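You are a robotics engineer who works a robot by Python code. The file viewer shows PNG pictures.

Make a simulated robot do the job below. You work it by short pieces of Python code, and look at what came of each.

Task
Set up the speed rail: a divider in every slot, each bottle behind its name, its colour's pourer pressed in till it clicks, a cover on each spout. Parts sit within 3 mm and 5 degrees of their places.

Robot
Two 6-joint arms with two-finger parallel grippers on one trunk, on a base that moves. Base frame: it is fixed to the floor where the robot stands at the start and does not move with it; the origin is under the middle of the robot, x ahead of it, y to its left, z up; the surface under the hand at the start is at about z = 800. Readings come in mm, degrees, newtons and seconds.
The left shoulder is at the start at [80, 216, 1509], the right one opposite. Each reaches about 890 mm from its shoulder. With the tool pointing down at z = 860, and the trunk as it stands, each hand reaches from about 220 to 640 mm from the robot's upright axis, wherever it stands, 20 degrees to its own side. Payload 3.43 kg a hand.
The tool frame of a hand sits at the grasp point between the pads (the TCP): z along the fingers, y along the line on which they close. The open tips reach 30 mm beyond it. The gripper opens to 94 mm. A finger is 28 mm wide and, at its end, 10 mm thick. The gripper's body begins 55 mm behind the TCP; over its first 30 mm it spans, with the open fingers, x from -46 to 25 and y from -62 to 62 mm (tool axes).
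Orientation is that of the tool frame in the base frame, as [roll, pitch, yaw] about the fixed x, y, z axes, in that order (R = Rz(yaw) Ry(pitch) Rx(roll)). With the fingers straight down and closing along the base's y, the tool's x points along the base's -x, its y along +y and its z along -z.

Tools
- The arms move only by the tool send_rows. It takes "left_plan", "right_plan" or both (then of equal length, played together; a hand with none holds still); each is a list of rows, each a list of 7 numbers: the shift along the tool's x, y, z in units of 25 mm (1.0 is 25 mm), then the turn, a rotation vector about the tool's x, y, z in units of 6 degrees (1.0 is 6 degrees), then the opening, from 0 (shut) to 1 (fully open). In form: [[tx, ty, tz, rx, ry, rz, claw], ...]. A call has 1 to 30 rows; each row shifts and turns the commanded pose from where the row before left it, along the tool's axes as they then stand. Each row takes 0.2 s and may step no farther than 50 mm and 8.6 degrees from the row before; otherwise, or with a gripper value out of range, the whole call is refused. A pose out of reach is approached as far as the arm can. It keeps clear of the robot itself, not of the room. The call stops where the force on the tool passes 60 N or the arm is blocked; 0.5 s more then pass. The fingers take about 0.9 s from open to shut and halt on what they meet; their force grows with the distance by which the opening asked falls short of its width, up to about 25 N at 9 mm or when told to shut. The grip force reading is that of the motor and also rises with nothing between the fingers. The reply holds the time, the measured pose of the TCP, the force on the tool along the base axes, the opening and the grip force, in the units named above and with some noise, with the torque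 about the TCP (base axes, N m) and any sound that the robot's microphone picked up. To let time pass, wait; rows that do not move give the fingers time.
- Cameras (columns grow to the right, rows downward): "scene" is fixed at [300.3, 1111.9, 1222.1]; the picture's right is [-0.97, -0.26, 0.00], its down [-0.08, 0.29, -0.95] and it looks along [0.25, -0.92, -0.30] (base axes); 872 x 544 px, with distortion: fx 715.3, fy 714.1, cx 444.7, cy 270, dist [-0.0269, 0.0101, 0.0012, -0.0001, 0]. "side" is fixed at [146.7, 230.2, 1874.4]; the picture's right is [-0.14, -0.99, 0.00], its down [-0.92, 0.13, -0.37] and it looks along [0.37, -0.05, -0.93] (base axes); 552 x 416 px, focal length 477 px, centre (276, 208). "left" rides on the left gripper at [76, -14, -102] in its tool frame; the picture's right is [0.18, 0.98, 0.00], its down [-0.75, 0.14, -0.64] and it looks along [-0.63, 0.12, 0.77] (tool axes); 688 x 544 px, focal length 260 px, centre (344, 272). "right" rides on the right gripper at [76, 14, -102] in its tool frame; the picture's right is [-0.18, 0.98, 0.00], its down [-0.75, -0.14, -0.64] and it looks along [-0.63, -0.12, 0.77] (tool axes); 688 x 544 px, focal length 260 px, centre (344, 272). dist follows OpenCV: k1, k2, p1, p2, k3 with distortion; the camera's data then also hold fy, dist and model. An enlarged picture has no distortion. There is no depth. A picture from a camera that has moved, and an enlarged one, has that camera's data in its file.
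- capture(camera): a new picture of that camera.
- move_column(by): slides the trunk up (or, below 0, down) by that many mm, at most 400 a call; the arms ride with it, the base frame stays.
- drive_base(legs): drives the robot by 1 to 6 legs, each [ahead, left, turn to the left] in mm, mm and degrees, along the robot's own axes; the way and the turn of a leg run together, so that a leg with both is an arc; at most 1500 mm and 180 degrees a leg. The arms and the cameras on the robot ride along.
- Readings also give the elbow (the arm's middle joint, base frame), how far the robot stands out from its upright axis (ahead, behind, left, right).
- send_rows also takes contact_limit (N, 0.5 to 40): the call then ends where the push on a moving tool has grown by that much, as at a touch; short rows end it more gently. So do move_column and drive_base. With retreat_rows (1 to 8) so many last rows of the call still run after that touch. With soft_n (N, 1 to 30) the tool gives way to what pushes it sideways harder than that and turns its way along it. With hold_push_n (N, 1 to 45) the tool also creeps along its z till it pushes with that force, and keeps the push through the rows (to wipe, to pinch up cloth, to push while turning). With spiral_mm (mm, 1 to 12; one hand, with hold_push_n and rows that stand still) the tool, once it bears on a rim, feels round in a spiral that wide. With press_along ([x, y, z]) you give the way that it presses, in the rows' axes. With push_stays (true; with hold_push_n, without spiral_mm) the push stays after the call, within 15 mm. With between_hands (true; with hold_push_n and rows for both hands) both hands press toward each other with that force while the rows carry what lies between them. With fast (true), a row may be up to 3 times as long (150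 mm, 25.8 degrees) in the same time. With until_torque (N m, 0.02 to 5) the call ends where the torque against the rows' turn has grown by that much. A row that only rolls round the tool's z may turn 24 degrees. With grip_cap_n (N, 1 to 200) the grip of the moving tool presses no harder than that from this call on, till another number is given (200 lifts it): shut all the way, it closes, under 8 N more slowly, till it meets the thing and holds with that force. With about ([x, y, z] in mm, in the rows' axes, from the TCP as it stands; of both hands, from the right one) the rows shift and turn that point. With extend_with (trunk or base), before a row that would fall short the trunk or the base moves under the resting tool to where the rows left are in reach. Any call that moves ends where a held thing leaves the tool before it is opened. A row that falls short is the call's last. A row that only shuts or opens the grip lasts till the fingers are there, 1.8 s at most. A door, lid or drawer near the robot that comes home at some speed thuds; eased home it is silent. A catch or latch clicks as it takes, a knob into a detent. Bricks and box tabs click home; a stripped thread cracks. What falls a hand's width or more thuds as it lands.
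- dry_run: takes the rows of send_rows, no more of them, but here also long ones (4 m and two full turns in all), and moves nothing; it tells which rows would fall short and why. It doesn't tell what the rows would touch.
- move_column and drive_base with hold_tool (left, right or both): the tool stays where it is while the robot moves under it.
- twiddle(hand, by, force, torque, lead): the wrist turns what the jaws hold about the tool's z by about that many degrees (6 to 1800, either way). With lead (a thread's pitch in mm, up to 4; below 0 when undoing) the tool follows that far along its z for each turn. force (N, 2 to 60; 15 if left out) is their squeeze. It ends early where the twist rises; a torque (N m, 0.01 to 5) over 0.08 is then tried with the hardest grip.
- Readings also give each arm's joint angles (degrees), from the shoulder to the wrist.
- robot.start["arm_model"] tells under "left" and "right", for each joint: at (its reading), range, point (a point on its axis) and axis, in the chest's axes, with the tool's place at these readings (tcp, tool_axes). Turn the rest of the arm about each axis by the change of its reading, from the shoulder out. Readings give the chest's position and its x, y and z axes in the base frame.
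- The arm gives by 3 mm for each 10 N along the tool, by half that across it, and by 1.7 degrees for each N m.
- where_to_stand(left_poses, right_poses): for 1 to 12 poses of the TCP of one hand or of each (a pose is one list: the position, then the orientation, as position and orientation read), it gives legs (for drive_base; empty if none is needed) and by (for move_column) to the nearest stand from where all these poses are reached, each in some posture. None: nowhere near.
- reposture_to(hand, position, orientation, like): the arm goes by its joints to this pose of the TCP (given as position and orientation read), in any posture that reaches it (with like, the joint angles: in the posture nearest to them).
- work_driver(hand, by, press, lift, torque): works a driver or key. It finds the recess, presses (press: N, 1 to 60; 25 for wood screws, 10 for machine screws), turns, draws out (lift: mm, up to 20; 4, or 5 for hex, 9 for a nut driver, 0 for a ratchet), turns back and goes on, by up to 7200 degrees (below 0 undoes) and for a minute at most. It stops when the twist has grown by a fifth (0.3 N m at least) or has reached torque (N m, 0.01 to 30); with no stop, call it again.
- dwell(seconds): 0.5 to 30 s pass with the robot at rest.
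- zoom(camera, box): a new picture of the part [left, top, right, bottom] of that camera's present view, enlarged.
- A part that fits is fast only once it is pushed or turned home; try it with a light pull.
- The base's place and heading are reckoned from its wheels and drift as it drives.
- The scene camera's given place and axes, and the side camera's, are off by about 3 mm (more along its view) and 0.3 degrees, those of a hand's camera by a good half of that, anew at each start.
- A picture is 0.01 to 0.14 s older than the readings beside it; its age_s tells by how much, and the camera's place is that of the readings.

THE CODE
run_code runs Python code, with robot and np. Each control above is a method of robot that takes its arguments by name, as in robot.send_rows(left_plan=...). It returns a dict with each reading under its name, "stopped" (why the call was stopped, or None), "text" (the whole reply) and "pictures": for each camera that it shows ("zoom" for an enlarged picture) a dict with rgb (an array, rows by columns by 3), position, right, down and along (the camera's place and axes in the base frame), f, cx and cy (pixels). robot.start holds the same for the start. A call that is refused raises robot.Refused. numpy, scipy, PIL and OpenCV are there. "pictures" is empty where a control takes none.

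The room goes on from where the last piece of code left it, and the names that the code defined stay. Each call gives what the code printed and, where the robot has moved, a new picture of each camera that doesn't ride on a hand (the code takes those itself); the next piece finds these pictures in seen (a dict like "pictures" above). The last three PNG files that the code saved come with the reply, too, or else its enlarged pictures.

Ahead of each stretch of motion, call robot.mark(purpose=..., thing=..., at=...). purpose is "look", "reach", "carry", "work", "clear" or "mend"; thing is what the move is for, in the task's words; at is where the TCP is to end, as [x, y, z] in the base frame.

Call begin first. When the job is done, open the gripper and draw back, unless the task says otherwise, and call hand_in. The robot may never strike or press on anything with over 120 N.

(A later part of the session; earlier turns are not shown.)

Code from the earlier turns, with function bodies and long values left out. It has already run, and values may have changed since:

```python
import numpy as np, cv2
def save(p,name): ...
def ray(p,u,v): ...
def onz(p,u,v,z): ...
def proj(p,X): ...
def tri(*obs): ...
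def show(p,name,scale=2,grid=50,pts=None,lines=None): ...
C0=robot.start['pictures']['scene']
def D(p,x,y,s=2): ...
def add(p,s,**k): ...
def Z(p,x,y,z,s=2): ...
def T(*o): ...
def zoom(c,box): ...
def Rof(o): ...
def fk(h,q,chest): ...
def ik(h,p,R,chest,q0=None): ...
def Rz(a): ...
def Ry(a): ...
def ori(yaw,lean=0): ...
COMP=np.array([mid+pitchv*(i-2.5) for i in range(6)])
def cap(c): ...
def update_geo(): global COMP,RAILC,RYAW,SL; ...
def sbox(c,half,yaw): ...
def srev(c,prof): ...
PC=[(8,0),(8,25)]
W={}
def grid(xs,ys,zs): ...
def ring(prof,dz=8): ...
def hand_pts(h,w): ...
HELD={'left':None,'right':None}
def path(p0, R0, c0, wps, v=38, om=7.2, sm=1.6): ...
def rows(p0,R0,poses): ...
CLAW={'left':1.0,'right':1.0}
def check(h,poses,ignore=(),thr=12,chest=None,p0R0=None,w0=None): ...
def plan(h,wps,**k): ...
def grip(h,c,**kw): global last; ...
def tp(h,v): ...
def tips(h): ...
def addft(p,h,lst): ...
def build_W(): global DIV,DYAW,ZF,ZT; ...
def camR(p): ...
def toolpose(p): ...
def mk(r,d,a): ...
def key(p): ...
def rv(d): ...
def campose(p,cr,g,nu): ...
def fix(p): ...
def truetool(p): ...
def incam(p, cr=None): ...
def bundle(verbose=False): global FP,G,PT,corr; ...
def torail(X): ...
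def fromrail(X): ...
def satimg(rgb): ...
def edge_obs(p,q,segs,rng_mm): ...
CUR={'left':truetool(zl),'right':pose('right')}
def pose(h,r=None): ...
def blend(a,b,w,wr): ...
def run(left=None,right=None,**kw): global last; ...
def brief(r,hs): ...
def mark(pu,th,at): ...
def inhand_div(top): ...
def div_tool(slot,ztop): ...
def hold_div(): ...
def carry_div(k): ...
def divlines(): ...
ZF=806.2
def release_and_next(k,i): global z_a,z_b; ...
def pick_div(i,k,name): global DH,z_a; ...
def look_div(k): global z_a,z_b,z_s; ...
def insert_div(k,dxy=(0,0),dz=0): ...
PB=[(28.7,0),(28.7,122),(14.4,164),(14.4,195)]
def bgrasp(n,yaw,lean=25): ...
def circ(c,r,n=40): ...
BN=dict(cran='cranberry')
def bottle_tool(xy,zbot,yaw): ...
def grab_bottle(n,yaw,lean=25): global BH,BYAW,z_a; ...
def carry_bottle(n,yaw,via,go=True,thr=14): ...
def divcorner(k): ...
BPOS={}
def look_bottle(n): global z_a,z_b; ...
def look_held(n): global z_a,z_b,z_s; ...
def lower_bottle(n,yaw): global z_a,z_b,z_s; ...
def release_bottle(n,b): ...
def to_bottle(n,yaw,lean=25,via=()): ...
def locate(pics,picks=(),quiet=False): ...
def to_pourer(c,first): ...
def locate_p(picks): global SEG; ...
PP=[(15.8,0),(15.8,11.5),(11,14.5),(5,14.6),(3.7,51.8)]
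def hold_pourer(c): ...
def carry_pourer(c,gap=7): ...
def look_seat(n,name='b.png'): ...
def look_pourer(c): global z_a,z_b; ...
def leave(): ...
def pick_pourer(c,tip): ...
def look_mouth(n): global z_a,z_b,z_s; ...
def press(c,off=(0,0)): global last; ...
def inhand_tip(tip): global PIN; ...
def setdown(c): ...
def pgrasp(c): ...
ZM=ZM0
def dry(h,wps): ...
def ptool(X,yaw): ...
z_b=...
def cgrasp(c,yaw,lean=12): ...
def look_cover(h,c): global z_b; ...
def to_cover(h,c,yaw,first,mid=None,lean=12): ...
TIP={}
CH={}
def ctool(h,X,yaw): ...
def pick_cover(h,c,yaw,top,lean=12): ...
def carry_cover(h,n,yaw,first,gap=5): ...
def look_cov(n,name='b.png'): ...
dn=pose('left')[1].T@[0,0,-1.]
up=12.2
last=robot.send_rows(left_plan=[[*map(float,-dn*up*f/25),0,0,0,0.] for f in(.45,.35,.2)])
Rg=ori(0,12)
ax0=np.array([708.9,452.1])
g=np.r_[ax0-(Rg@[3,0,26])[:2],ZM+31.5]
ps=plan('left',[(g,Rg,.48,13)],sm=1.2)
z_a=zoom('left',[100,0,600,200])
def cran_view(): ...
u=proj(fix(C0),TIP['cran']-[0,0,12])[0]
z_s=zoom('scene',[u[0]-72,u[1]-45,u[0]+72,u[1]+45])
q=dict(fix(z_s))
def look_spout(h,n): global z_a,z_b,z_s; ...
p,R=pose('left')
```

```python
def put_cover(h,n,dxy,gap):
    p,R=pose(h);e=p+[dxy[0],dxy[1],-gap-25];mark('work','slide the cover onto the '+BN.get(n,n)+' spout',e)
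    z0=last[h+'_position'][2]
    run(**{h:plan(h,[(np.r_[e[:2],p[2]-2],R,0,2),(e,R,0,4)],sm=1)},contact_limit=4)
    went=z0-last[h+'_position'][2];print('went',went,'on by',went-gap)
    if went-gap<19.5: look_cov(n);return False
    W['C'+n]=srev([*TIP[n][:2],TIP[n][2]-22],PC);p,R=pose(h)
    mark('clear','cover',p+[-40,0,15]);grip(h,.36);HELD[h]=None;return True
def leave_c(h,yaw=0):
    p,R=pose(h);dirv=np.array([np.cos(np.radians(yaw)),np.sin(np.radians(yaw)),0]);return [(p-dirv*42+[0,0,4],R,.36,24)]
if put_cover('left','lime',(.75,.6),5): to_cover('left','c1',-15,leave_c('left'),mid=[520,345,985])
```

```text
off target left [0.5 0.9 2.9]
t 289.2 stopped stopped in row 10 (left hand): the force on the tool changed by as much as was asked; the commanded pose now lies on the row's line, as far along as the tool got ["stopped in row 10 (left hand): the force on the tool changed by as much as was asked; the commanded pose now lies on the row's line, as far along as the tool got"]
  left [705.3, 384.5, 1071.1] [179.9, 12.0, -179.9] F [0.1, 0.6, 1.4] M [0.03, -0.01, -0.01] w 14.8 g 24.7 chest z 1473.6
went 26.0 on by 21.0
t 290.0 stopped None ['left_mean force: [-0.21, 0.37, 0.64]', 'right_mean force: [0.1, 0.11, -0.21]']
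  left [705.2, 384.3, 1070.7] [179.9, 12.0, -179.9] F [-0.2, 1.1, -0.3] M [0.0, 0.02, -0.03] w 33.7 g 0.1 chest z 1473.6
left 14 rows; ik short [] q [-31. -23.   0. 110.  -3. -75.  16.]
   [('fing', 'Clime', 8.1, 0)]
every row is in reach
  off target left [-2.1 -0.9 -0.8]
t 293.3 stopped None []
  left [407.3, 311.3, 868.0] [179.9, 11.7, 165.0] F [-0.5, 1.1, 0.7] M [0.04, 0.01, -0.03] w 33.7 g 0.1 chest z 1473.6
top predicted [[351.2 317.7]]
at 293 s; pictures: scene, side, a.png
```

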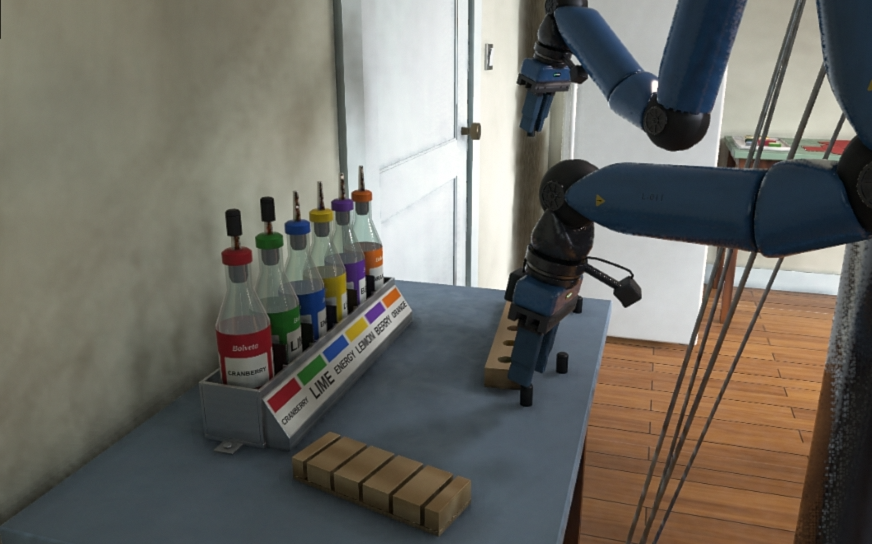

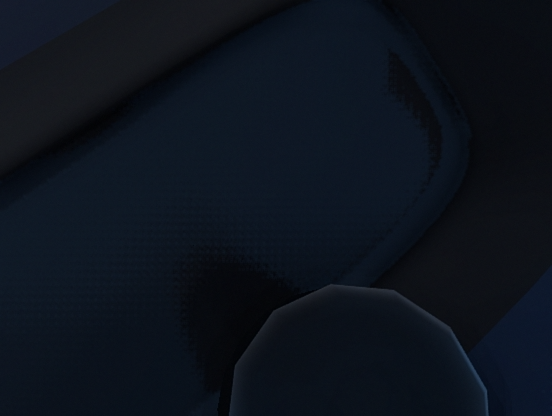

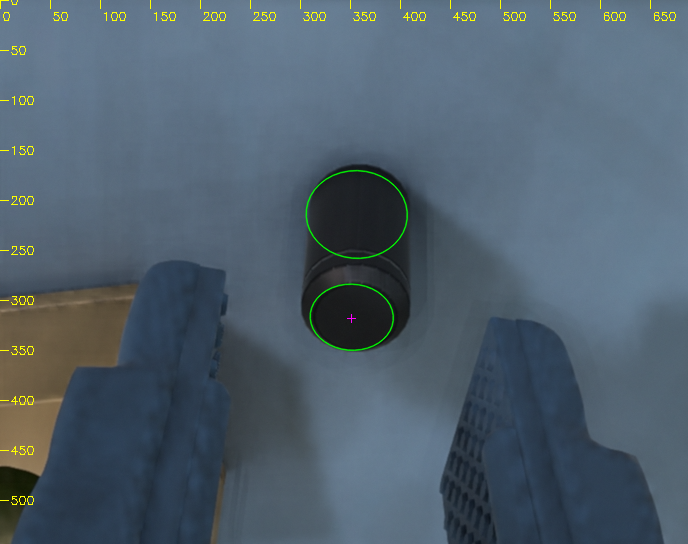

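```python
g,Rg=cgrasp('c1',-15);b=check('left',plan('left',[(g,Rg,.36,11)],sm=1.2),thr=15)
if b[('fing','prack')][0]>3.5:
    pick_cover('left','c1',-15,(354,316));CH['left']=(CH['left'][0]+[.6,0,1.5],CH['left'][1])
    p,R=pose('left');carry_cover('left','energy',-4,[(p+[0,0,50],R,0,25),([600,320,1020],ori(-6,12),0)])
```

```text
left 4 rows; ik short [] q [-31. -22.   0. 104.  -3. -70.  17.]
   [('fing', 'table', 5.8, 3), ('fing', 'prack', 5.8, 3), ('fing', 'c1', 8.6, 1)]
locate n 2 med res 0.07 nu [-0.34, 0.1, 0.68, 0.03, 0.05, -0.06] tool [408.8 311.1 868.1] [179.9  11.8 165. ]
  off target left [-0.8  0.2 -0.6]
t 294.5 stopped None []
  left [408.6, 312.4, 838.2] [-179.8, 12.4, 165.1] F [-0.3, -0.4, 0.4] M [-0.02, -0.03, 0.0] w 33.7 g 0.1 chest z 1473.6
t 295.6 stopped None ['left_mean force: [0.04, -0.06, -0.19]', 'right_mean force: [0.07, 0.14, -0.17]']
  left [408.7, 312.4, 837.9] [-179.9, 12.2, 164.6] F [1.2, 0.3, -0.2] M [0.01, -0.02, 0.01] w 15.0 g 24.8 chest z 1473.6
(array([ 3.5,  0. , 38. ]), np.float64(12.080030087464937))
left 16 rows; ik short [] q [ -13.   25.    0.   96.   -2. -110.    8.]
   [('held', 'table', 2.5, 0), ('held', 'Penergy', 6.3, 15), ('fing', 'table', 8.1, 0)]
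every row is in reach
  off target left [-0.6 -0.1 -0.4]
t 299.3 stopped None []
  left [701.4, 316.4, 1096.5] [-179.9, 12.3, 175.7] F [0.2, -0.5, -0.3] M [-0.01, 0.04, 0.0] w 14.9 g 25.2 chest z 1473.7
locate n 106 med res 0.21 nu [-0.2, 0.43, 0.38, 0.02, 0.22, -0.03] tool [ 701.6  316.8 1098.7] [-180.    12.2  175.6]
cover foot - tip [-0.2  0.3  6.8] tilt [-0.1  0. ]
at 299 s; pictures: scene, side, a.png, b.png
```

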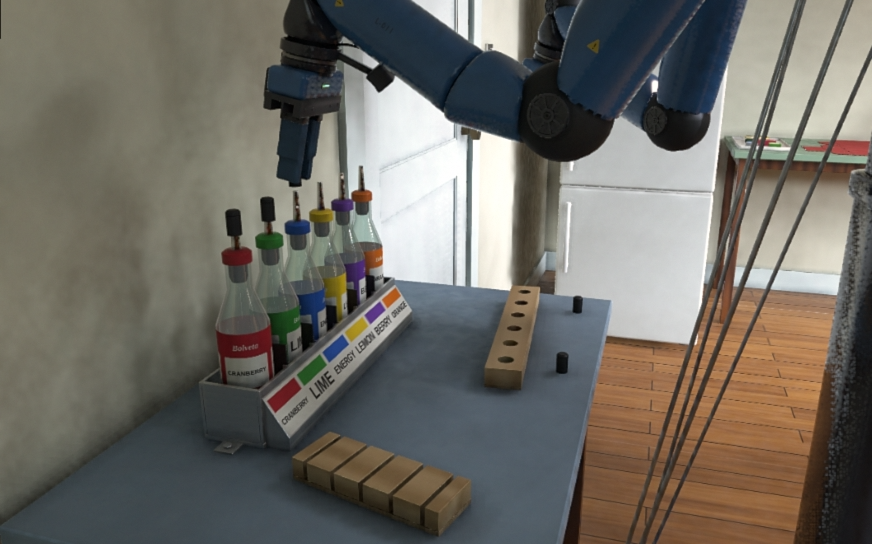

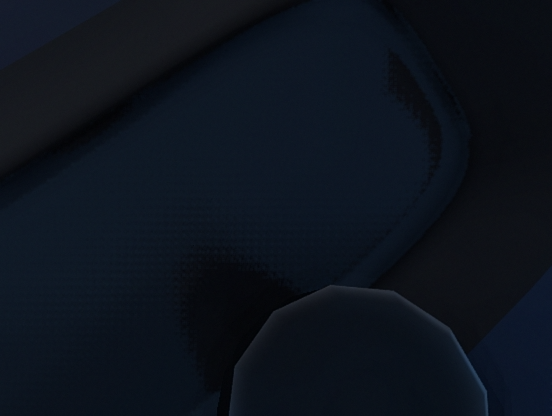

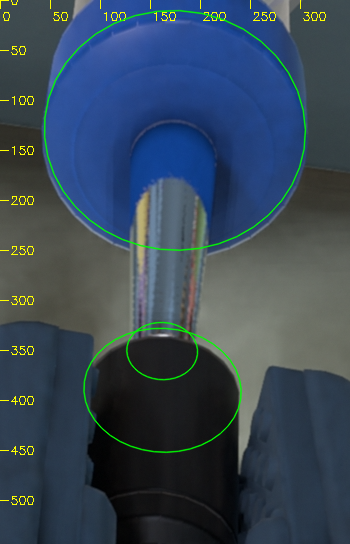

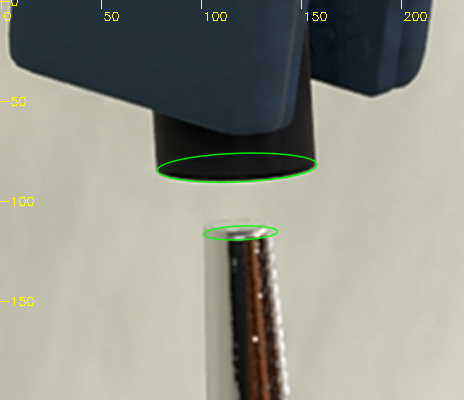

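```python
if put_cover('left','energy',(.4,0),6.2): to_cover('left','c2',-25,leave_c('left',-4),mid=[505,255,985])
```

```text
off target left [-0.7  0.1  2.8]
t 302.0 stopped stopped in row 10 (left hand): the force on the tool changed by as much as was asked; the commanded pose now lies on the row's line, as far along as the tool got ["stopped in row 10 (left hand): the force on the tool changed by as much as was asked; the commanded pose now lies on the row's line, as far along as the tool got"]
  left [701.3, 316.9, 1070.3] [-179.9, 12.3, 175.7] F [-0.6, -0.3, 1.4] M [0.03, 0.0, 0.03] w 14.9 g 24.9 chest z 1473.6
went 26.200000000000045 on by 20.000000000000046
t 303.0 stopped None ['left_mean force: [0.16, -0.12, 0.58]', 'right_mean force: [-0.04, 0.2, -0.18]']
  left [701.6, 317.7, 1069.5] [179.9, 12.2, 175.7] F [0.4, 0.6, -0.5] M [0.0, 0.0, 0.01] w 34.4 g 0.0 chest z 1473.6
left 15 rows; ik short [] q [-54. -17.   0. 105.  -6. -78.  30.]
   [('fing', 'Cenergy', 8.8, 1)]
every row is in reach
  off target left [-0.3 -0.2 -1.1]
t 306.3 stopped None []
  left [377.3, 208.2, 867.7] [179.9, 11.7, 155.2] F [-0.1, 0.4, -0.3] M [-0.01, -0.03, -0.03] w 34.4 g 0.1 chest z 1473.6
top predicted [[349.8 313.8]]
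at 306 s; pictures: scene, side, a.png
```

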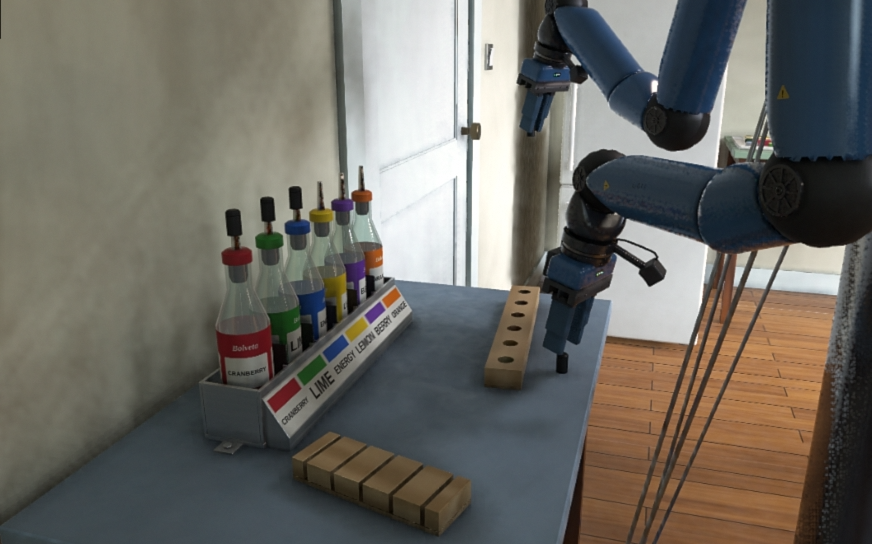

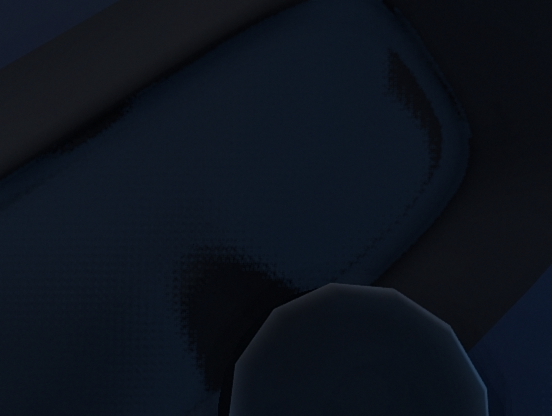

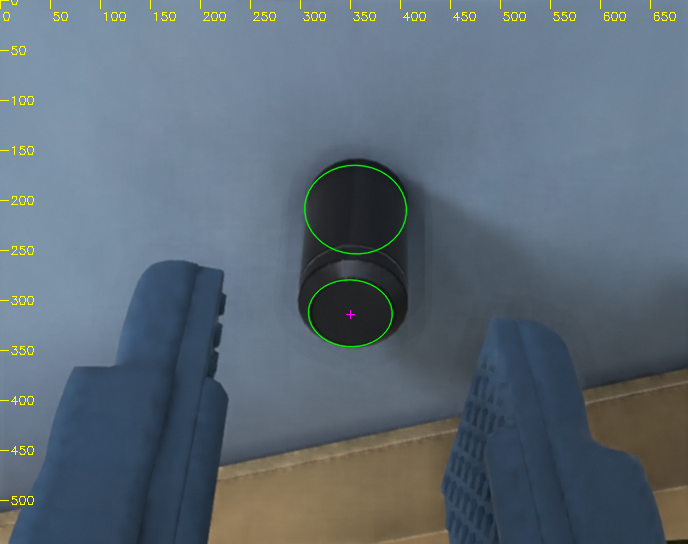

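```python
pick_cover('left','c2',-25,(351,312));CH['left']=(CH['left'][0]+[.4,0,1.4],CH['left'][1])
p,R=pose('left');carry_cover('left','lemon',-6,[(p+[0,0,55],R,0,25),([595,245,1020],ori(-10,12),0)])
```

```text
locate n 2 med res 0.01 nu [-0.01, 0.8, 0.87, 0.04, 0.04, -0.06] tool [378.2 207.4 867.5] [179.9  11.9 155.2]
  off target left [-1.1  1.1 -0.4]
t 307.6 stopped None []
  left [376.5, 209.5, 838.4] [-180.0, 11.8, 154.8] F [0.5, 0.0, -0.8] M [0.01, -0.01, 0.01] w 34.4 g 0.1 chest z 1473.6
t 308.3 stopped None ['left_mean force: [0.18, 0.11, -0.17]', 'right_mean force: [-0.08, 0.25, 0.01]']
  left [377.2, 208.6, 839.6] [-180.0, 11.8, 154.8] F [-0.8, 0.0, 0.9] M [-0.02, 0.01, -0.01] w 15.2 g 24.7 chest z 1473.6
(array([ 3.3,  0. , 38.1]), np.float64(11.96000001949554))
left 17 rows; ik short [] q [ -20.   28.    0.   92.   -3. -108.   13.]
   [('held', 'table', 2.5, 0), ('held', 'Plemon', 6.4, 16), ('fing', 'table', 8.2, 0)]
every row is in reach
  off target left [ 1.3 -0.3  0.1]
t 312.1 stopped None []
  left [701.6, 249.3, 1097.3] [179.9, 11.9, 173.9] F [0.4, -0.3, 0.0] M [0.02, 0.0, -0.03] w 15.2 g 25.1 chest z 1473.7
locate n 120 med res 0.23 nu [0.31, 0.29, 1.75, -0.01, 0.2, -0.07] tool [ 701.1  249.1 1098.3] [180.   11.8 173.8]
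cover foot - tip [ 0.7 -0.5  6.1] tilt [ 0.2 -0.1]
at 312 s; pictures: scene, side, a.png, b.png
```

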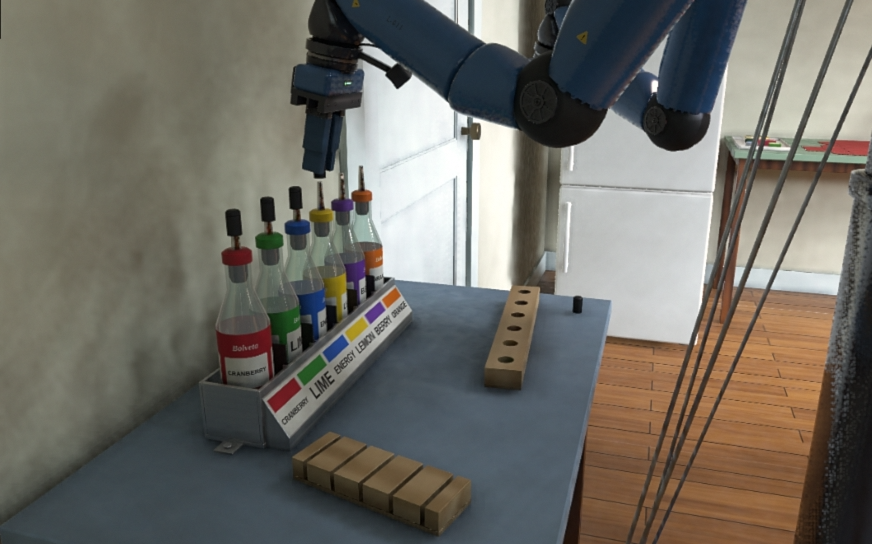

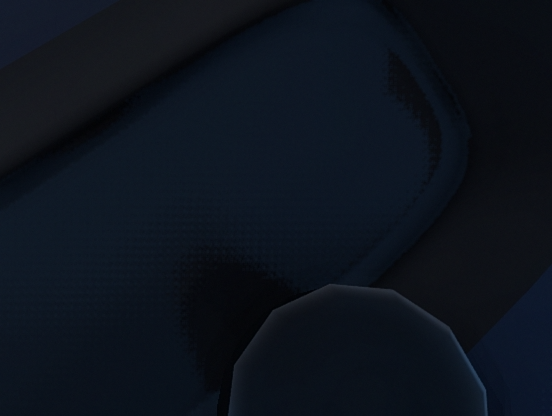

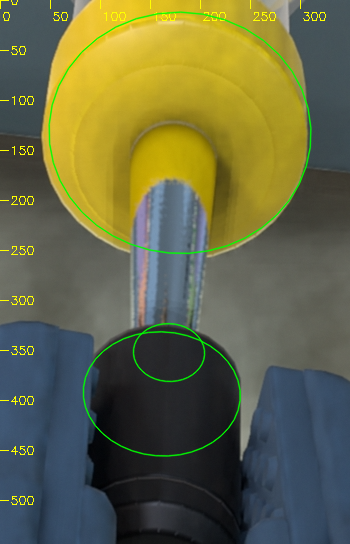

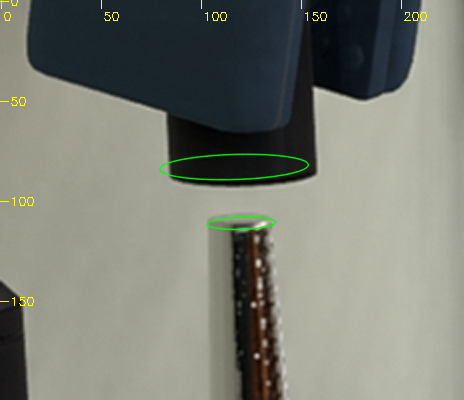

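```python
r=put_cover('left','lemon',(.5,0),5.2)
print(r)
```

```text
  off target left [-1.3 -0.2  2.5]
t 314.8 stopped stopped in row 10 (left hand): the force on the tool changed by as much as was asked; the commanded pose now lies on the row's line, as far along as the tool got ["stopped in row 10 (left hand): the force on the tool changed by as much as was asked; the commanded pose now lies on the row's line, as far along as the tool got"]
  left [700.3, 248.9, 1070.6] [179.9, 11.9, 173.9] F [-0.5, -0.1, 0.5] M [0.0, 0.0, -0.03] w 15.2 g 24.7 chest z 1473.6
went 26.700000000000045 on by 21.500000000000046
t 315.6 stopped None ['left_mean force: [0.04, -0.16, 0.52]', 'right_mean force: [0.13, 0.23, -0.15]']
  left [700.5, 248.8, 1070.1] [179.9, 11.9, 173.9] F [-0.2, 0.5, 1.1] M [0.01, 0.0, 0.03] w 34.2 g 0.1 chest z 1473.6
True
at 316 s; pictures: scene, side
```

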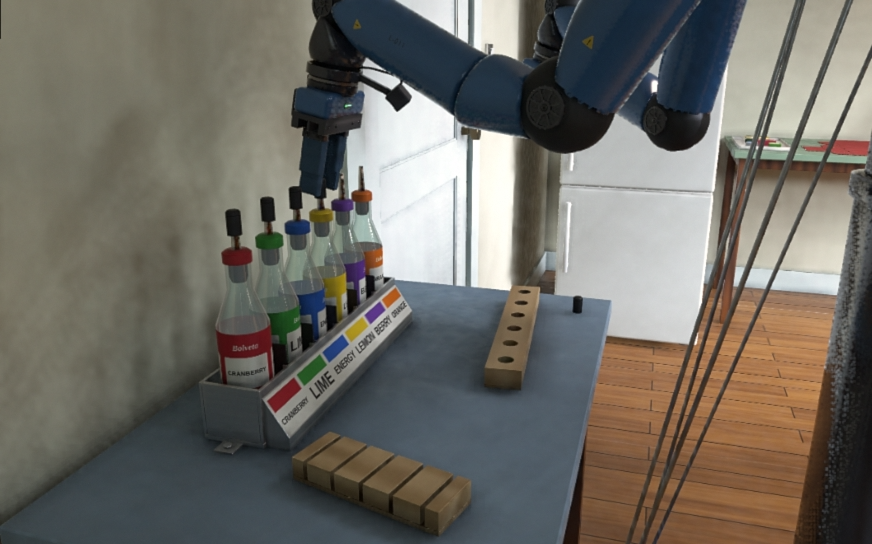

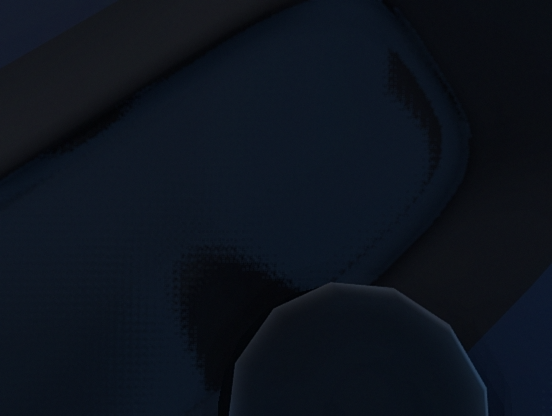

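```python
print(pose('right'), pose('right',last))
print({k:last[k] for k in last if 'right' in k})
print({k:last[k] for k in last if 'left' in k})
print(CH, HELD['right'].shape, list(W.keys()), TIP, PT)
```

```text
(array([ 499.9, -279. , 1099.2]), array([[-0.8,  0.6,  0.3],
       [ 0.5,  0.8, -0.2],
       [-0.3, -0. , -0.9]])) (array([ 498.9, -279. , 1098.8]), array([[-0.8,  0.6,  0.3],
       [ 0.5,  0.8, -0.2],
       [-0.3, -0. , -0.9]]))
{'right_position': [498.9, -279.0, 1098.8], 'right_orientation': [-179.9, 19.2, 144.9], 'right_ft_force': [-0.3, -0.3, 0.1], 'right_mean force': [0.13, 0.23, -0.15], 'right_wrist_torque': [0.01, -0.03, -0.01], 'right_width': 14.9, 'right_gripper_force': 25.3, 'right_joint angles': [43.3, 6.4, 0.0, 123.3, 2.9, -110.6, -6.9], 'right_elbow': [250.8, -57.9, 1118.4]}
{'left_position': [700.5, 248.8, 1070.1], 'left_orientation': [179.9, 11.9, 173.9], 'left_ft_force': [-0.2, 0.5, 1.1], 'left_mean force': [0.04, -0.16, 0.52], 'left_wrist_torque': [0.01, 0.0, 0.03], 'left_width': 34.2, 'left_gripper_force': 0.1, 'left_joint angles': [-20.6, 26.5, 0.0, 89.1, -3.1, -104.1, 13.4], 'left_elbow': [375.7, 361.9, 1166.5], "left joints allow a turn about the tool's z of": [180.0, -150.0], 'trunk travel left (down, up)': [-806.0, 34.0]}
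{'left': (array([ 3.7,  0. , 39.5]), np.float64(11.96000001949554))} (80, 3) ['table', 'wall', 'railF', 'railN', 'railL', 'railR', 'label', 'drack', 'prack', 'c3', 'slot4', 'slot3', 'slot2', 'slot1', 'slot0', 'Blemon', 'Bberry', 'Borange', 'Benergy', 'Blime', 'Bcran', 'Plime', 'Pcran', 'Plemon', 'Porange', 'Pberry', 'Penergy', 'Ccran', 'Clime', 'Cenergy', 'Clemon'] {'lemon': array([ 704.8,  249.1, 1052.8]), 'energy': array([ 706.2,  316.2, 1052.4]), 'lime': array([ 708.6,  383.8, 1052.9]), 'cran': array([ 711.2,  451.9, 1052.7]), 'berry': array([ 704.2,  179.3, 1053. ]), 'orange': array([ 701.3,  111.9, 1053. ])} {'yTR': array([663.9, 218.4, 855.3]), 'pTL': array([663.7, 211.8, 855.3]), 'pTR': array([662.4, 150.4, 855.2]), 'oTL': array([662.3, 143.9, 855.2]), 'oTR': array([660.8,  82.6, 855.2]), 'oBR': array([651.6,  82.7, 842.8]), 'oBL': array([653.3, 143.9, 842.1]), 'pBR': array([653.3, 150.5, 842.7]), 'yBR': array([655.2, 218.8, 841.9]), 'yTL': array([665.4, 279.6, 855.2]), 'yBL': array([656.5, 280.1, 842.5]), 'screwR': array([701.6,  61.8, 805.1]), 'railFR': array([739.3,  73.4, 869.6]), 'c4': array([796.9, 267.7, 825.8]), 'bTR': array([665.5, 286.4, 855.3]), 'bBR': array([656.7, 286.7, 842.1]), 'bTL': array([667.1, 347.7, 855.2]), 'bBL': array([658.2, 347.9, 842.3]), 'gTR': array([667.3, 354.3, 855.3]), 'gBR': array([658.4, 354.4, 842.2]), 'gTL': array([668.9, 415.6, 855.2]), 'gBL': array([659.9, 416. , 842.2]), 'rTL': array([670.5, 483.3, 855.3]), 'rTR': array([669. , 422.2, 855.3]), 'rBR': array([660. , 422.4, 842.1]), 'rBL': array([661.5, 483.7, 842.2]), 'railFL': array([749.8, 488.6, 869.5]), 'railNL': array([674.7, 490.3, 869.5]), 'foot': array([644.2, 487.2, 800.3]), 'sg': array([451.8, 248.5, 879.1]), 'sy': array([455.8, 192.7, 879.1]), 'sr': array([459.9, 137.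 , 879.2]), 'so': array([463.6,  81.1, 879.1]), 'sp': array([467.6,  25.4, 879.1]), 'sb': array([471.7, -30.3, 879.1]), 'c1': array([413.6, 311. , 825.8]), 'c2': array([381.6, 206.5, 825.9]), 'c3': array([382. , -31.5, 825.7]), 'kNL': array([426.2, 276.6, 827.5]), 'kNR': array([450.1, -61.8, 827.5]), 'kFR': array([497. , -58.7, 827.4]), 'kFL': array([473.4, 280.3, 827.4]), 'd1a': array([602.4, 541. , 892.3]), 'd2a': array([568.7, 551. , 892.3]), 'd3a': array([535.1, 560.9, 892.2]), 'd4a': array([501.4, 570.6, 892.3]), 'd5a': array([467.8, 580.5, 892.1]), 'd1b': array([584.3, 478.2, 892.2]), 'd2b': array([550.8, 487.9, 892.2]), 'd3b': array([517.1, 498.1, 892.2]), 'd4b': array([483.6, 507.7, 892.3]), 'd5b': array([450.2, 517.4, 892.2]), 'c6': array([543.5, 428. , 825.8]), 'c5': array([589.5, 418.2, 825.7]), 'F0': array([741.9, 421.5, 869.5]), 'N0': array([679. , 423. , 869.8]), 'F1': array([741.7, 412.8, 869.5]), 'N1': array([678.8, 414.3, 869.6]), 'F2': array([740.4, 353.7, 869.6]), 'N2': array([677.3, 355.2, 869.6]), 'F3': array([740.1, 344.9, 869.6]), 'N3': array([677.1, 346.6, 869.6]), 'F4': array([738.6, 285.6, 869.6]), 'N4': array([675.5, 287.3, 869.6]), 'F5': array([738.3, 277. , 869.5]), 'N5': array([675.3, 278.6, 869.6]), 'F6': array([736.8, 217.7, 869.6]), 'N6': array([673.9, 219.2, 869.6]), 'F7': array([736.6, 208.9, 869.6]), 'N7': array([673.7, 210.7, 869.6]), 'F8': array([735.3, 149.6, 869.6]), 'N8': array([672.3, 151.5, 869.6]), 'F9': array([735.2, 141.1, 869.6]), 'N9': array([672.1, 142.8, 869.6]), 'Blemon': array([572.1, 338.2, 995.3]), 'Bberry': array([566.9, 204.9, 995.4]), 'Borange': array([560.5, 113.6, 995.4]), 'Benergy': array([593.8, -28. , 995.4]), 'Blime': array([467.7, 386.5, 995.3]), 'Bcran': array([725.7, -26.2, 995.5]), 'c4n': array([794.4, 333.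 , 825.8])}
at 316 s; pictures: none, as the robot has not moved
```

```python
CH['right']=(np.array([6.9,0,38.6]),19.0)
CUR['right']=pose('right',last)
yaw=0
e,Re=ctool('right',TIP['berry']+[0,0,5],yaw);print(e)
dirv=np.array([np.cos(np.radians(yaw)),np.sin(np.radians(yaw)),0])
psR=plan('right',[(e-dirv*60+[0,-40,12],Re,0),(e+[0,0,7],Re,0,22),(e,Re,0,8)],sm=1.6)
psL=plan('left',leave_c('left',-6)+[([500,440,1090],ori(10,12),.36)],sm=1.6)
check('right',psR,thr=20);check('left',psL,thr=20)
print(robot.dry_run(right_plan=rows(*pose('right'),psR))['text']);print(robot.dry_run(left_plan=rows(*pose('left'),psL))['text'])
for a in psL: print('L',a[0])
for a in psR: print('R',a[0])
```

```text
[ 698.2  179.3 1096.7]
right 18 rows; ik short [] q [ -23.   24.    0.   96.   -7. -103.   20.]
   [('held', 'Pberry', 5.9, 17), ('fing', 'Pberry', 13.5, 17)]
left 10 rows; ik short [(5, 3.6), (6, 7.1), (7, 9.3), (8, 10.3), (9, 10.5)] q [   1.   -8.    0.  137.   -2. -115.    8.]
   [('fing', 'Clemon', 8.4, 1), ('fing', 'Plemon', 12.7, 1)]
right hand would fall short: row 16, 17 (row 16: the arm would meet the other arm; short by 20.0 mm and 0.0 degrees; no clear posture reaches the last pose from here; it does with the base 100.0 mm ahead and 0.0 to the left; it does with the tool turned by [10.0, 11.0, 3.0] degrees about the base axes; with extend_with the robot looks for a place from which the rows are in reach)
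left hand would fall short: row 7, 8 (row 7: joint 5 at its end (1 is at the shoulder); short by 38.0 mm and 2.0 degrees; no clear posture reaches the last pose from here; it does with the base -141.0 mm ahead and 141.0 to the left; it does with the tool turned by [12.0, -9.0, 2.0] degrees about the base axes; with extend_with the robot looks for a place from which the rows are in reach)
L [ 693.   249.7 1071.3]
L [ 672.4  252.2 1073.3]
L [ 648.8  266.  1075.5]
L [ 624.9  293.  1077.9]
L [ 600.8  321.2 1080.2]
L [ 576.8  349.5 1082.5]
L [ 552.8  377.8 1084.9]
L [ 528.8  406.1 1087.2]
L [ 507.5  431.2 1089.3]
L [ 500.  440. 1090.]
R [ 502.5 -268.2 1099.1]
R [ 512.7 -237.4 1099.8]
R [ 524.3 -202.8 1100.6]
R [ 535.8 -168.1 1101.4]
R [ 547.4 -133.5 1102.3]
R [ 558.9  -98.8 1103.1]
R [ 570.4  -64.2 1103.9]
R [ 582.   -29.5 1104.7]
R [ 593.5    5.1 1105.6]
R [ 605.1   39.8 1106.4]
R [ 616.6   74.4 1107.2]
R [ 628.1  109.1 1108. ]
R [ 641.3  137.6 1108.2]
R [ 658.   152.5 1107.1]
R [ 675.6  164.2 1105.6]
R [ 691.7  175.  1103.7]
R [ 698.2  179.3 1099.1]
R [ 698.2  179.3 1096.7]
at 316 s; pictures: scene, side
```

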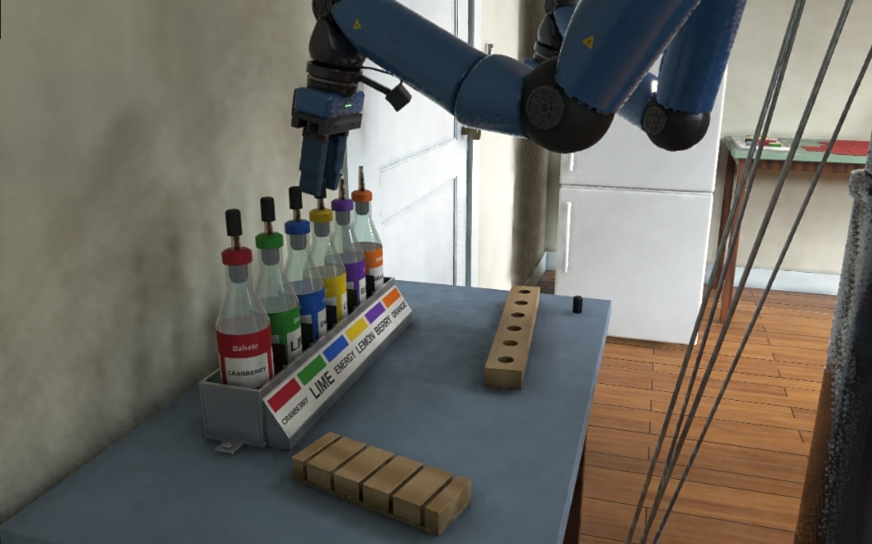

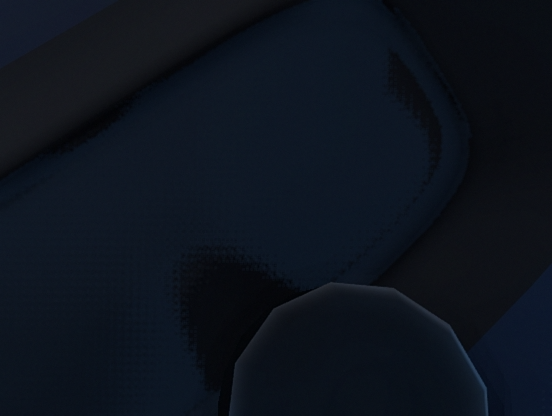

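```python
psL=plan('left',leave_c('left',-6)+[([430,500,960],ori(25,0),.36)],sm=1.6)
check('left',psL,thr=25)
pl=rows(*pose('left'),psL);pr=rows(*pose('right'),psR);n=max(len(pl),len(pr))
pl+=[[0,0,0,0,0,0,.36]]*(n-len(pl));pr+=[[0,0,0,0,0,0,0]]*(n-len(pr))
print(robot.dry_run(left_plan=pl,right_plan=pr)['text'])
print(CLAW)
```

```text
left 13 rows; ik short [] q [  17.  -17.    0.  122.    0. -105.    8.]
   [('fing', 'Clemon', 8.4, 1), ('fing', 'Plemon', 12.7, 1)]
every row is in reach
{'left': 0.36, 'right': 0.0}
at 316 s; pictures: scene, side
```

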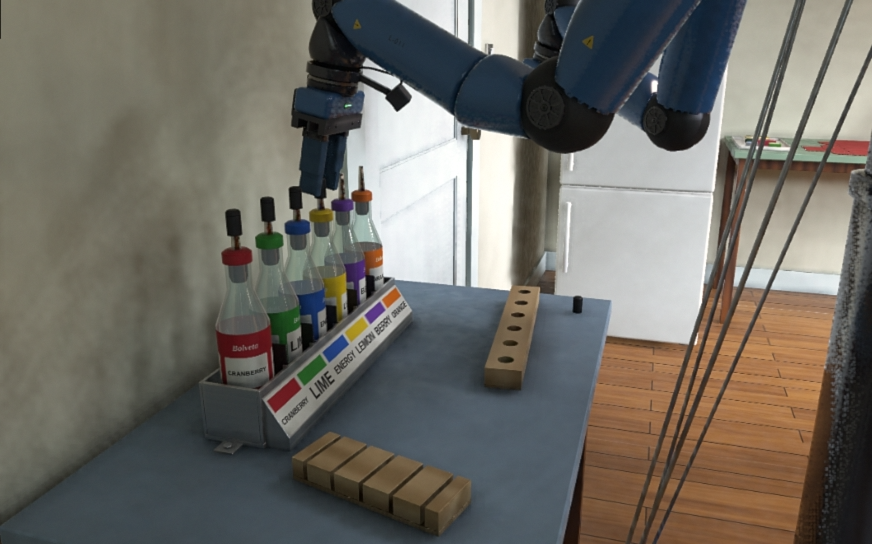

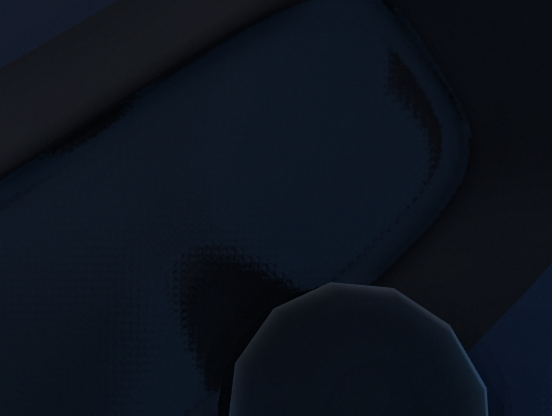

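```python
e,Re=ctool('right',TIP['berry']+[0,0,6],0)
psR=plan('right',[(e-dirv*50+[0,-45,12],Re,0),(e+[0,0,7],Re,0,22),(e,Re,0,8)],sm=1.6)
check('right',psR,thr=20)
mark('carry','cover onto the berry spout',ctool('right',TIP['berry']-[0,0,22],0)[0])
run(left=psL,right=psR)
z_a=zoom('right',[88,0,588,200]);show(fix(z_a),'c.png',1)
z_b=zoom('right',[285,160,400,251]);show(fix(z_b),'a.png',1,lines=[circ(TIP['berry'],3.7),circ(TIP['berry']-[0,0,40.3],15.7)])
u=proj(fix(C0),TIP['berry']+[0,0,6])[0];z_s=zoom('scene',[u[0]-72,u[1]-45,u[0]+72,u[1]+45]);show(fix(z_s),'b.png',1,lines=[circ(TIP['berry'],3.7)])
```

```text
right 18 rows; ik short [] q [ -23.   24.    0.   97.   -7. -103.   20.]
   [('held', 'Pberry', 6.8, 17), ('fing', 'Pberry', 14.5, 17)]
  off target left [-0.7  0.5 -2.5]
  off target right [0.1 1.1 1. ]
t 319.6 stopped None []
  left [429.3, 500.5, 957.5] [-179.9, 0.2, -155.0] F [-0.3, 0.3, -0.4] M [0.0, 0.0, -0.02] w 34.2 g 0.1 chest z 1473.6
  right [698.3, 180.4, 1098.7] [180.0, 18.9, -179.8] F [-0.2, 0.4, 0.6] M [0.02, -0.01, 0.02] w 14.9 g 24.8 chest z 1473.6
at 320 s; pictures: scene, side, c.png, a.png, b.png
```

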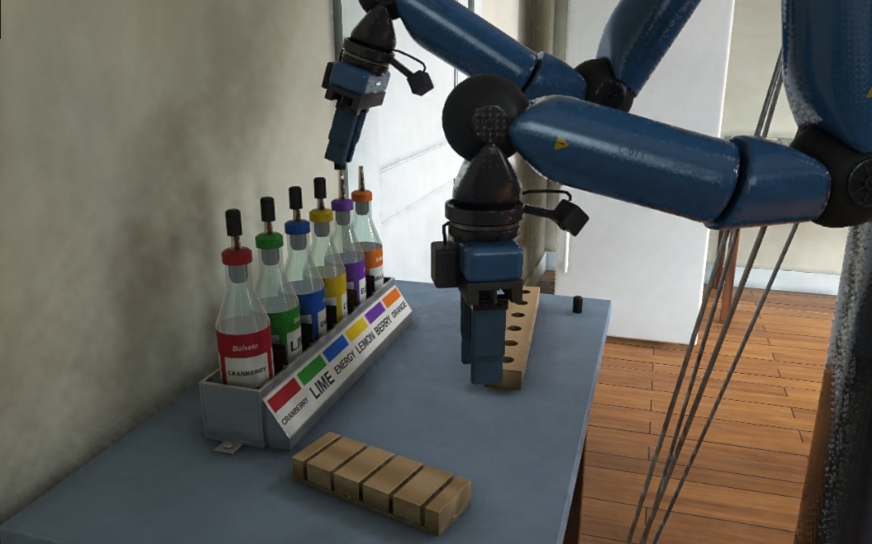

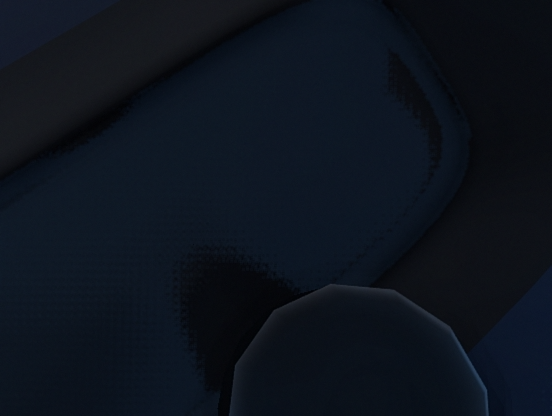

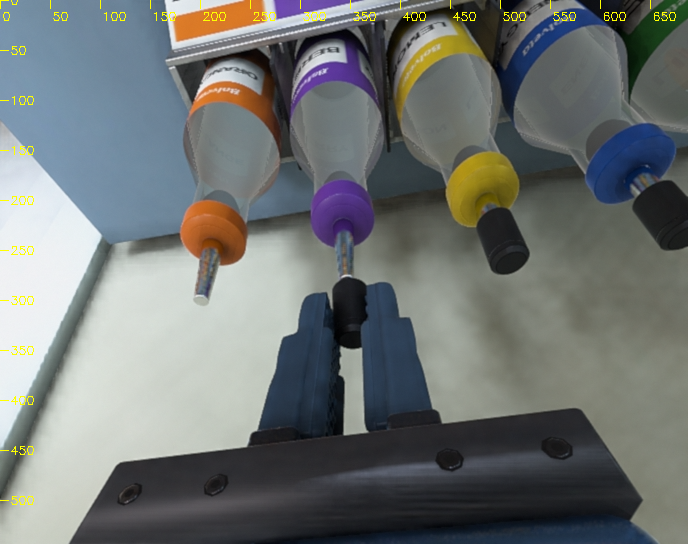

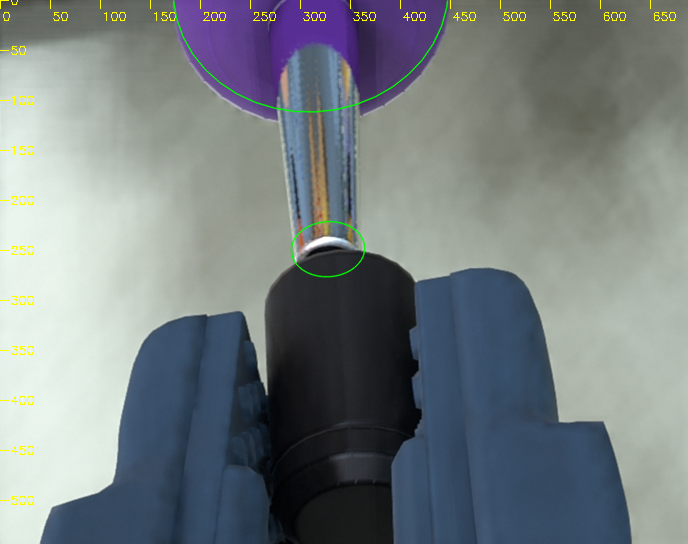

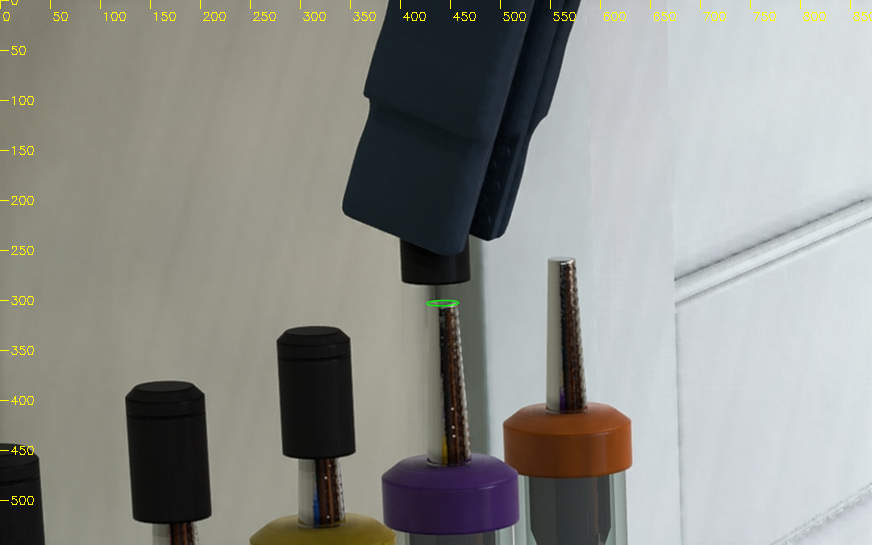

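```python
h='right';n='berry'
CUR[h]=locate([z_a]);p,R=pose(h);t,ln=CH[h];c0=p+R@t
print(c0-TIP[n])
def crop(q,x0,y0,x1,y1):
    q=dict(q);q['rgb']=q['rgb'][y0:y1,x0:x1];q['cx']-=x0;q['cy']-=y0;return q
show(crop(fix(z_b),200,150,480,420),'a.png',2,lines=[circ(TIP[n],3.0),circ(c0,8)])
show(crop(fix(z_s),370,220,520,370),'b.png',4,lines=[circ(TIP[n],3.0),circ(c0,8)])
```

```text
locate n 25 med res 0.09 nu [-1.49, 0.11, -0.02, 0.01, 0.11, -0.05] tool [ 698.   180.4 1099.9] [-179.9   19.  -179.8]
[-0.2  1.   8.1]
at 320 s; pictures: a.png, b.png
```

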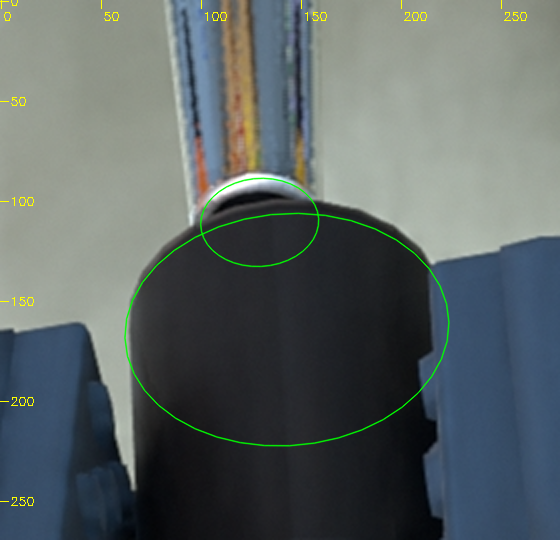

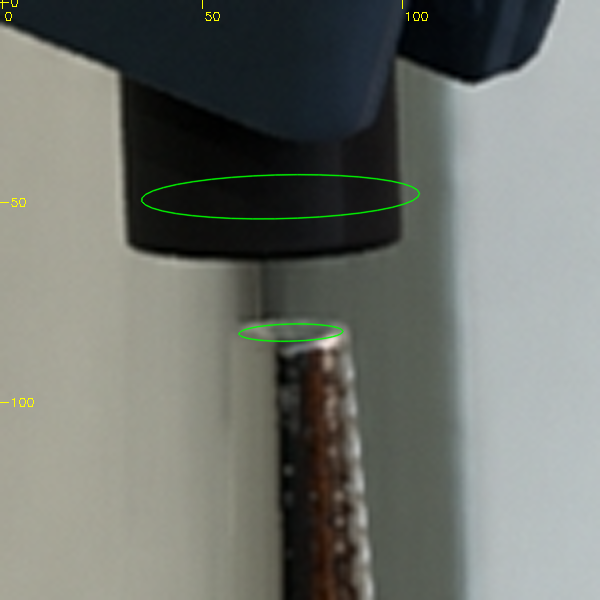

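```python
r=put_cover('right','berry',(-1.05,-1.2),5.6);print(r)
look_cov('berry')
```

```text
off target right [ 0.2 -0.4  3. ]
t 322.2 stopped stopped in row 10 (right hand): the force on the tool changed by as much as was asked; the commanded pose now lies on the row's line, as far along as the tool got ["stopped in row 10 (right hand): the force on the tool changed by as much as was asked; the commanded pose now lies on the row's line, as far along as the tool got"]
  right [697.2, 178.8, 1072.3] [-179.9, 18.9, -179.7] F [-0.5, -0.1, 1.1] M [0.0, 0.0, -0.01] w 14.9 g 24.5 chest z 1473.6
went 26.40000000000009 on by 20.80000000000009
t 323.6 stopped None ['left_mean force: [-0.08, 0.15, -0.19]', 'right_mean force: [-0.08, 0.15, 0.02]']
  right [697.6, 180.1, 1072.3] [-179.9, 18.9, -179.8] F [0.0, -1.4, -0.1] M [0.01, -0.02, -0.01] w 33.5 g 0.0 chest z 1473.6
True
at 324 s; pictures: scene, side, b.png
```

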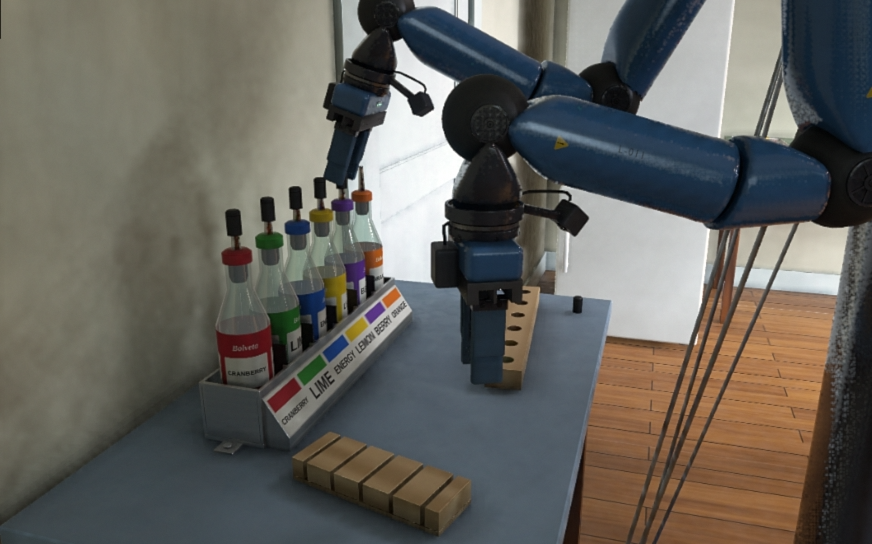

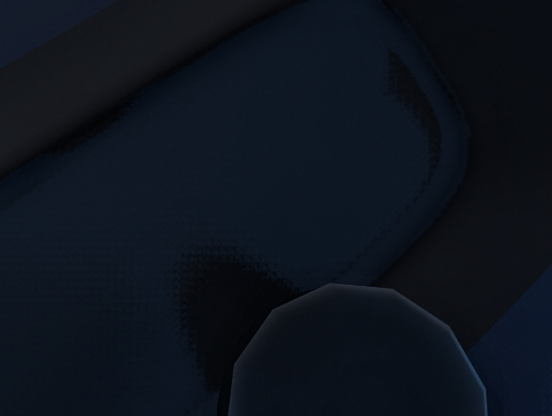

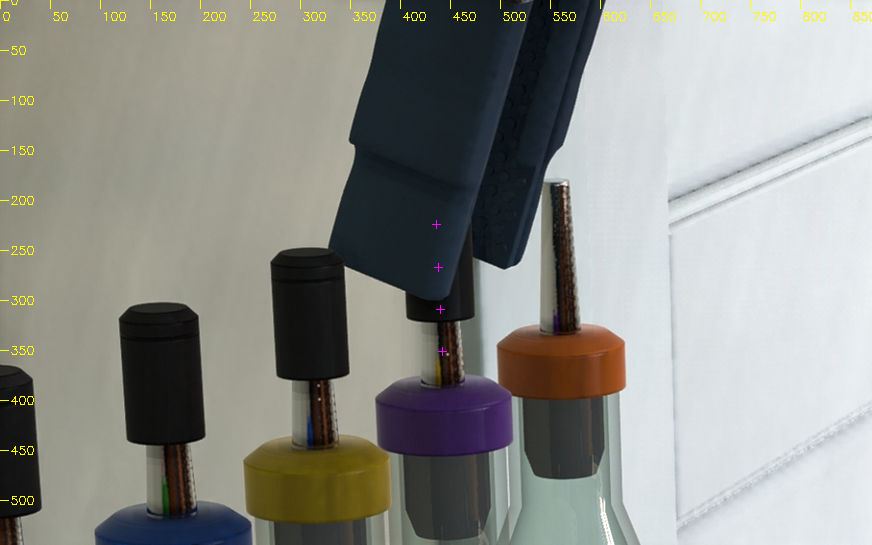

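```python
to_cover('right','c3',-25,leave_c('right',0))
```

```text
right 16 rows; ik short [] q [  3. -32.   0. 115.  -5. -71.  23.]
   [('fing', 'Cberry', 8.2, 0)]
every row is in reach
  off target right [ 0.5  0.1 -1.4]
t 327.1 stopped None []
  right [378.6, -29.6, 867.4] [179.9, 11.9, 154.9] F [0.4, -0.8, 0.0] M [0.0, 0.04, -0.02] w 33.5 g 0.1 chest z 1473.6
top predicted [[327.2 315.6]]
at 327 s; pictures: scene, side, a.png
```

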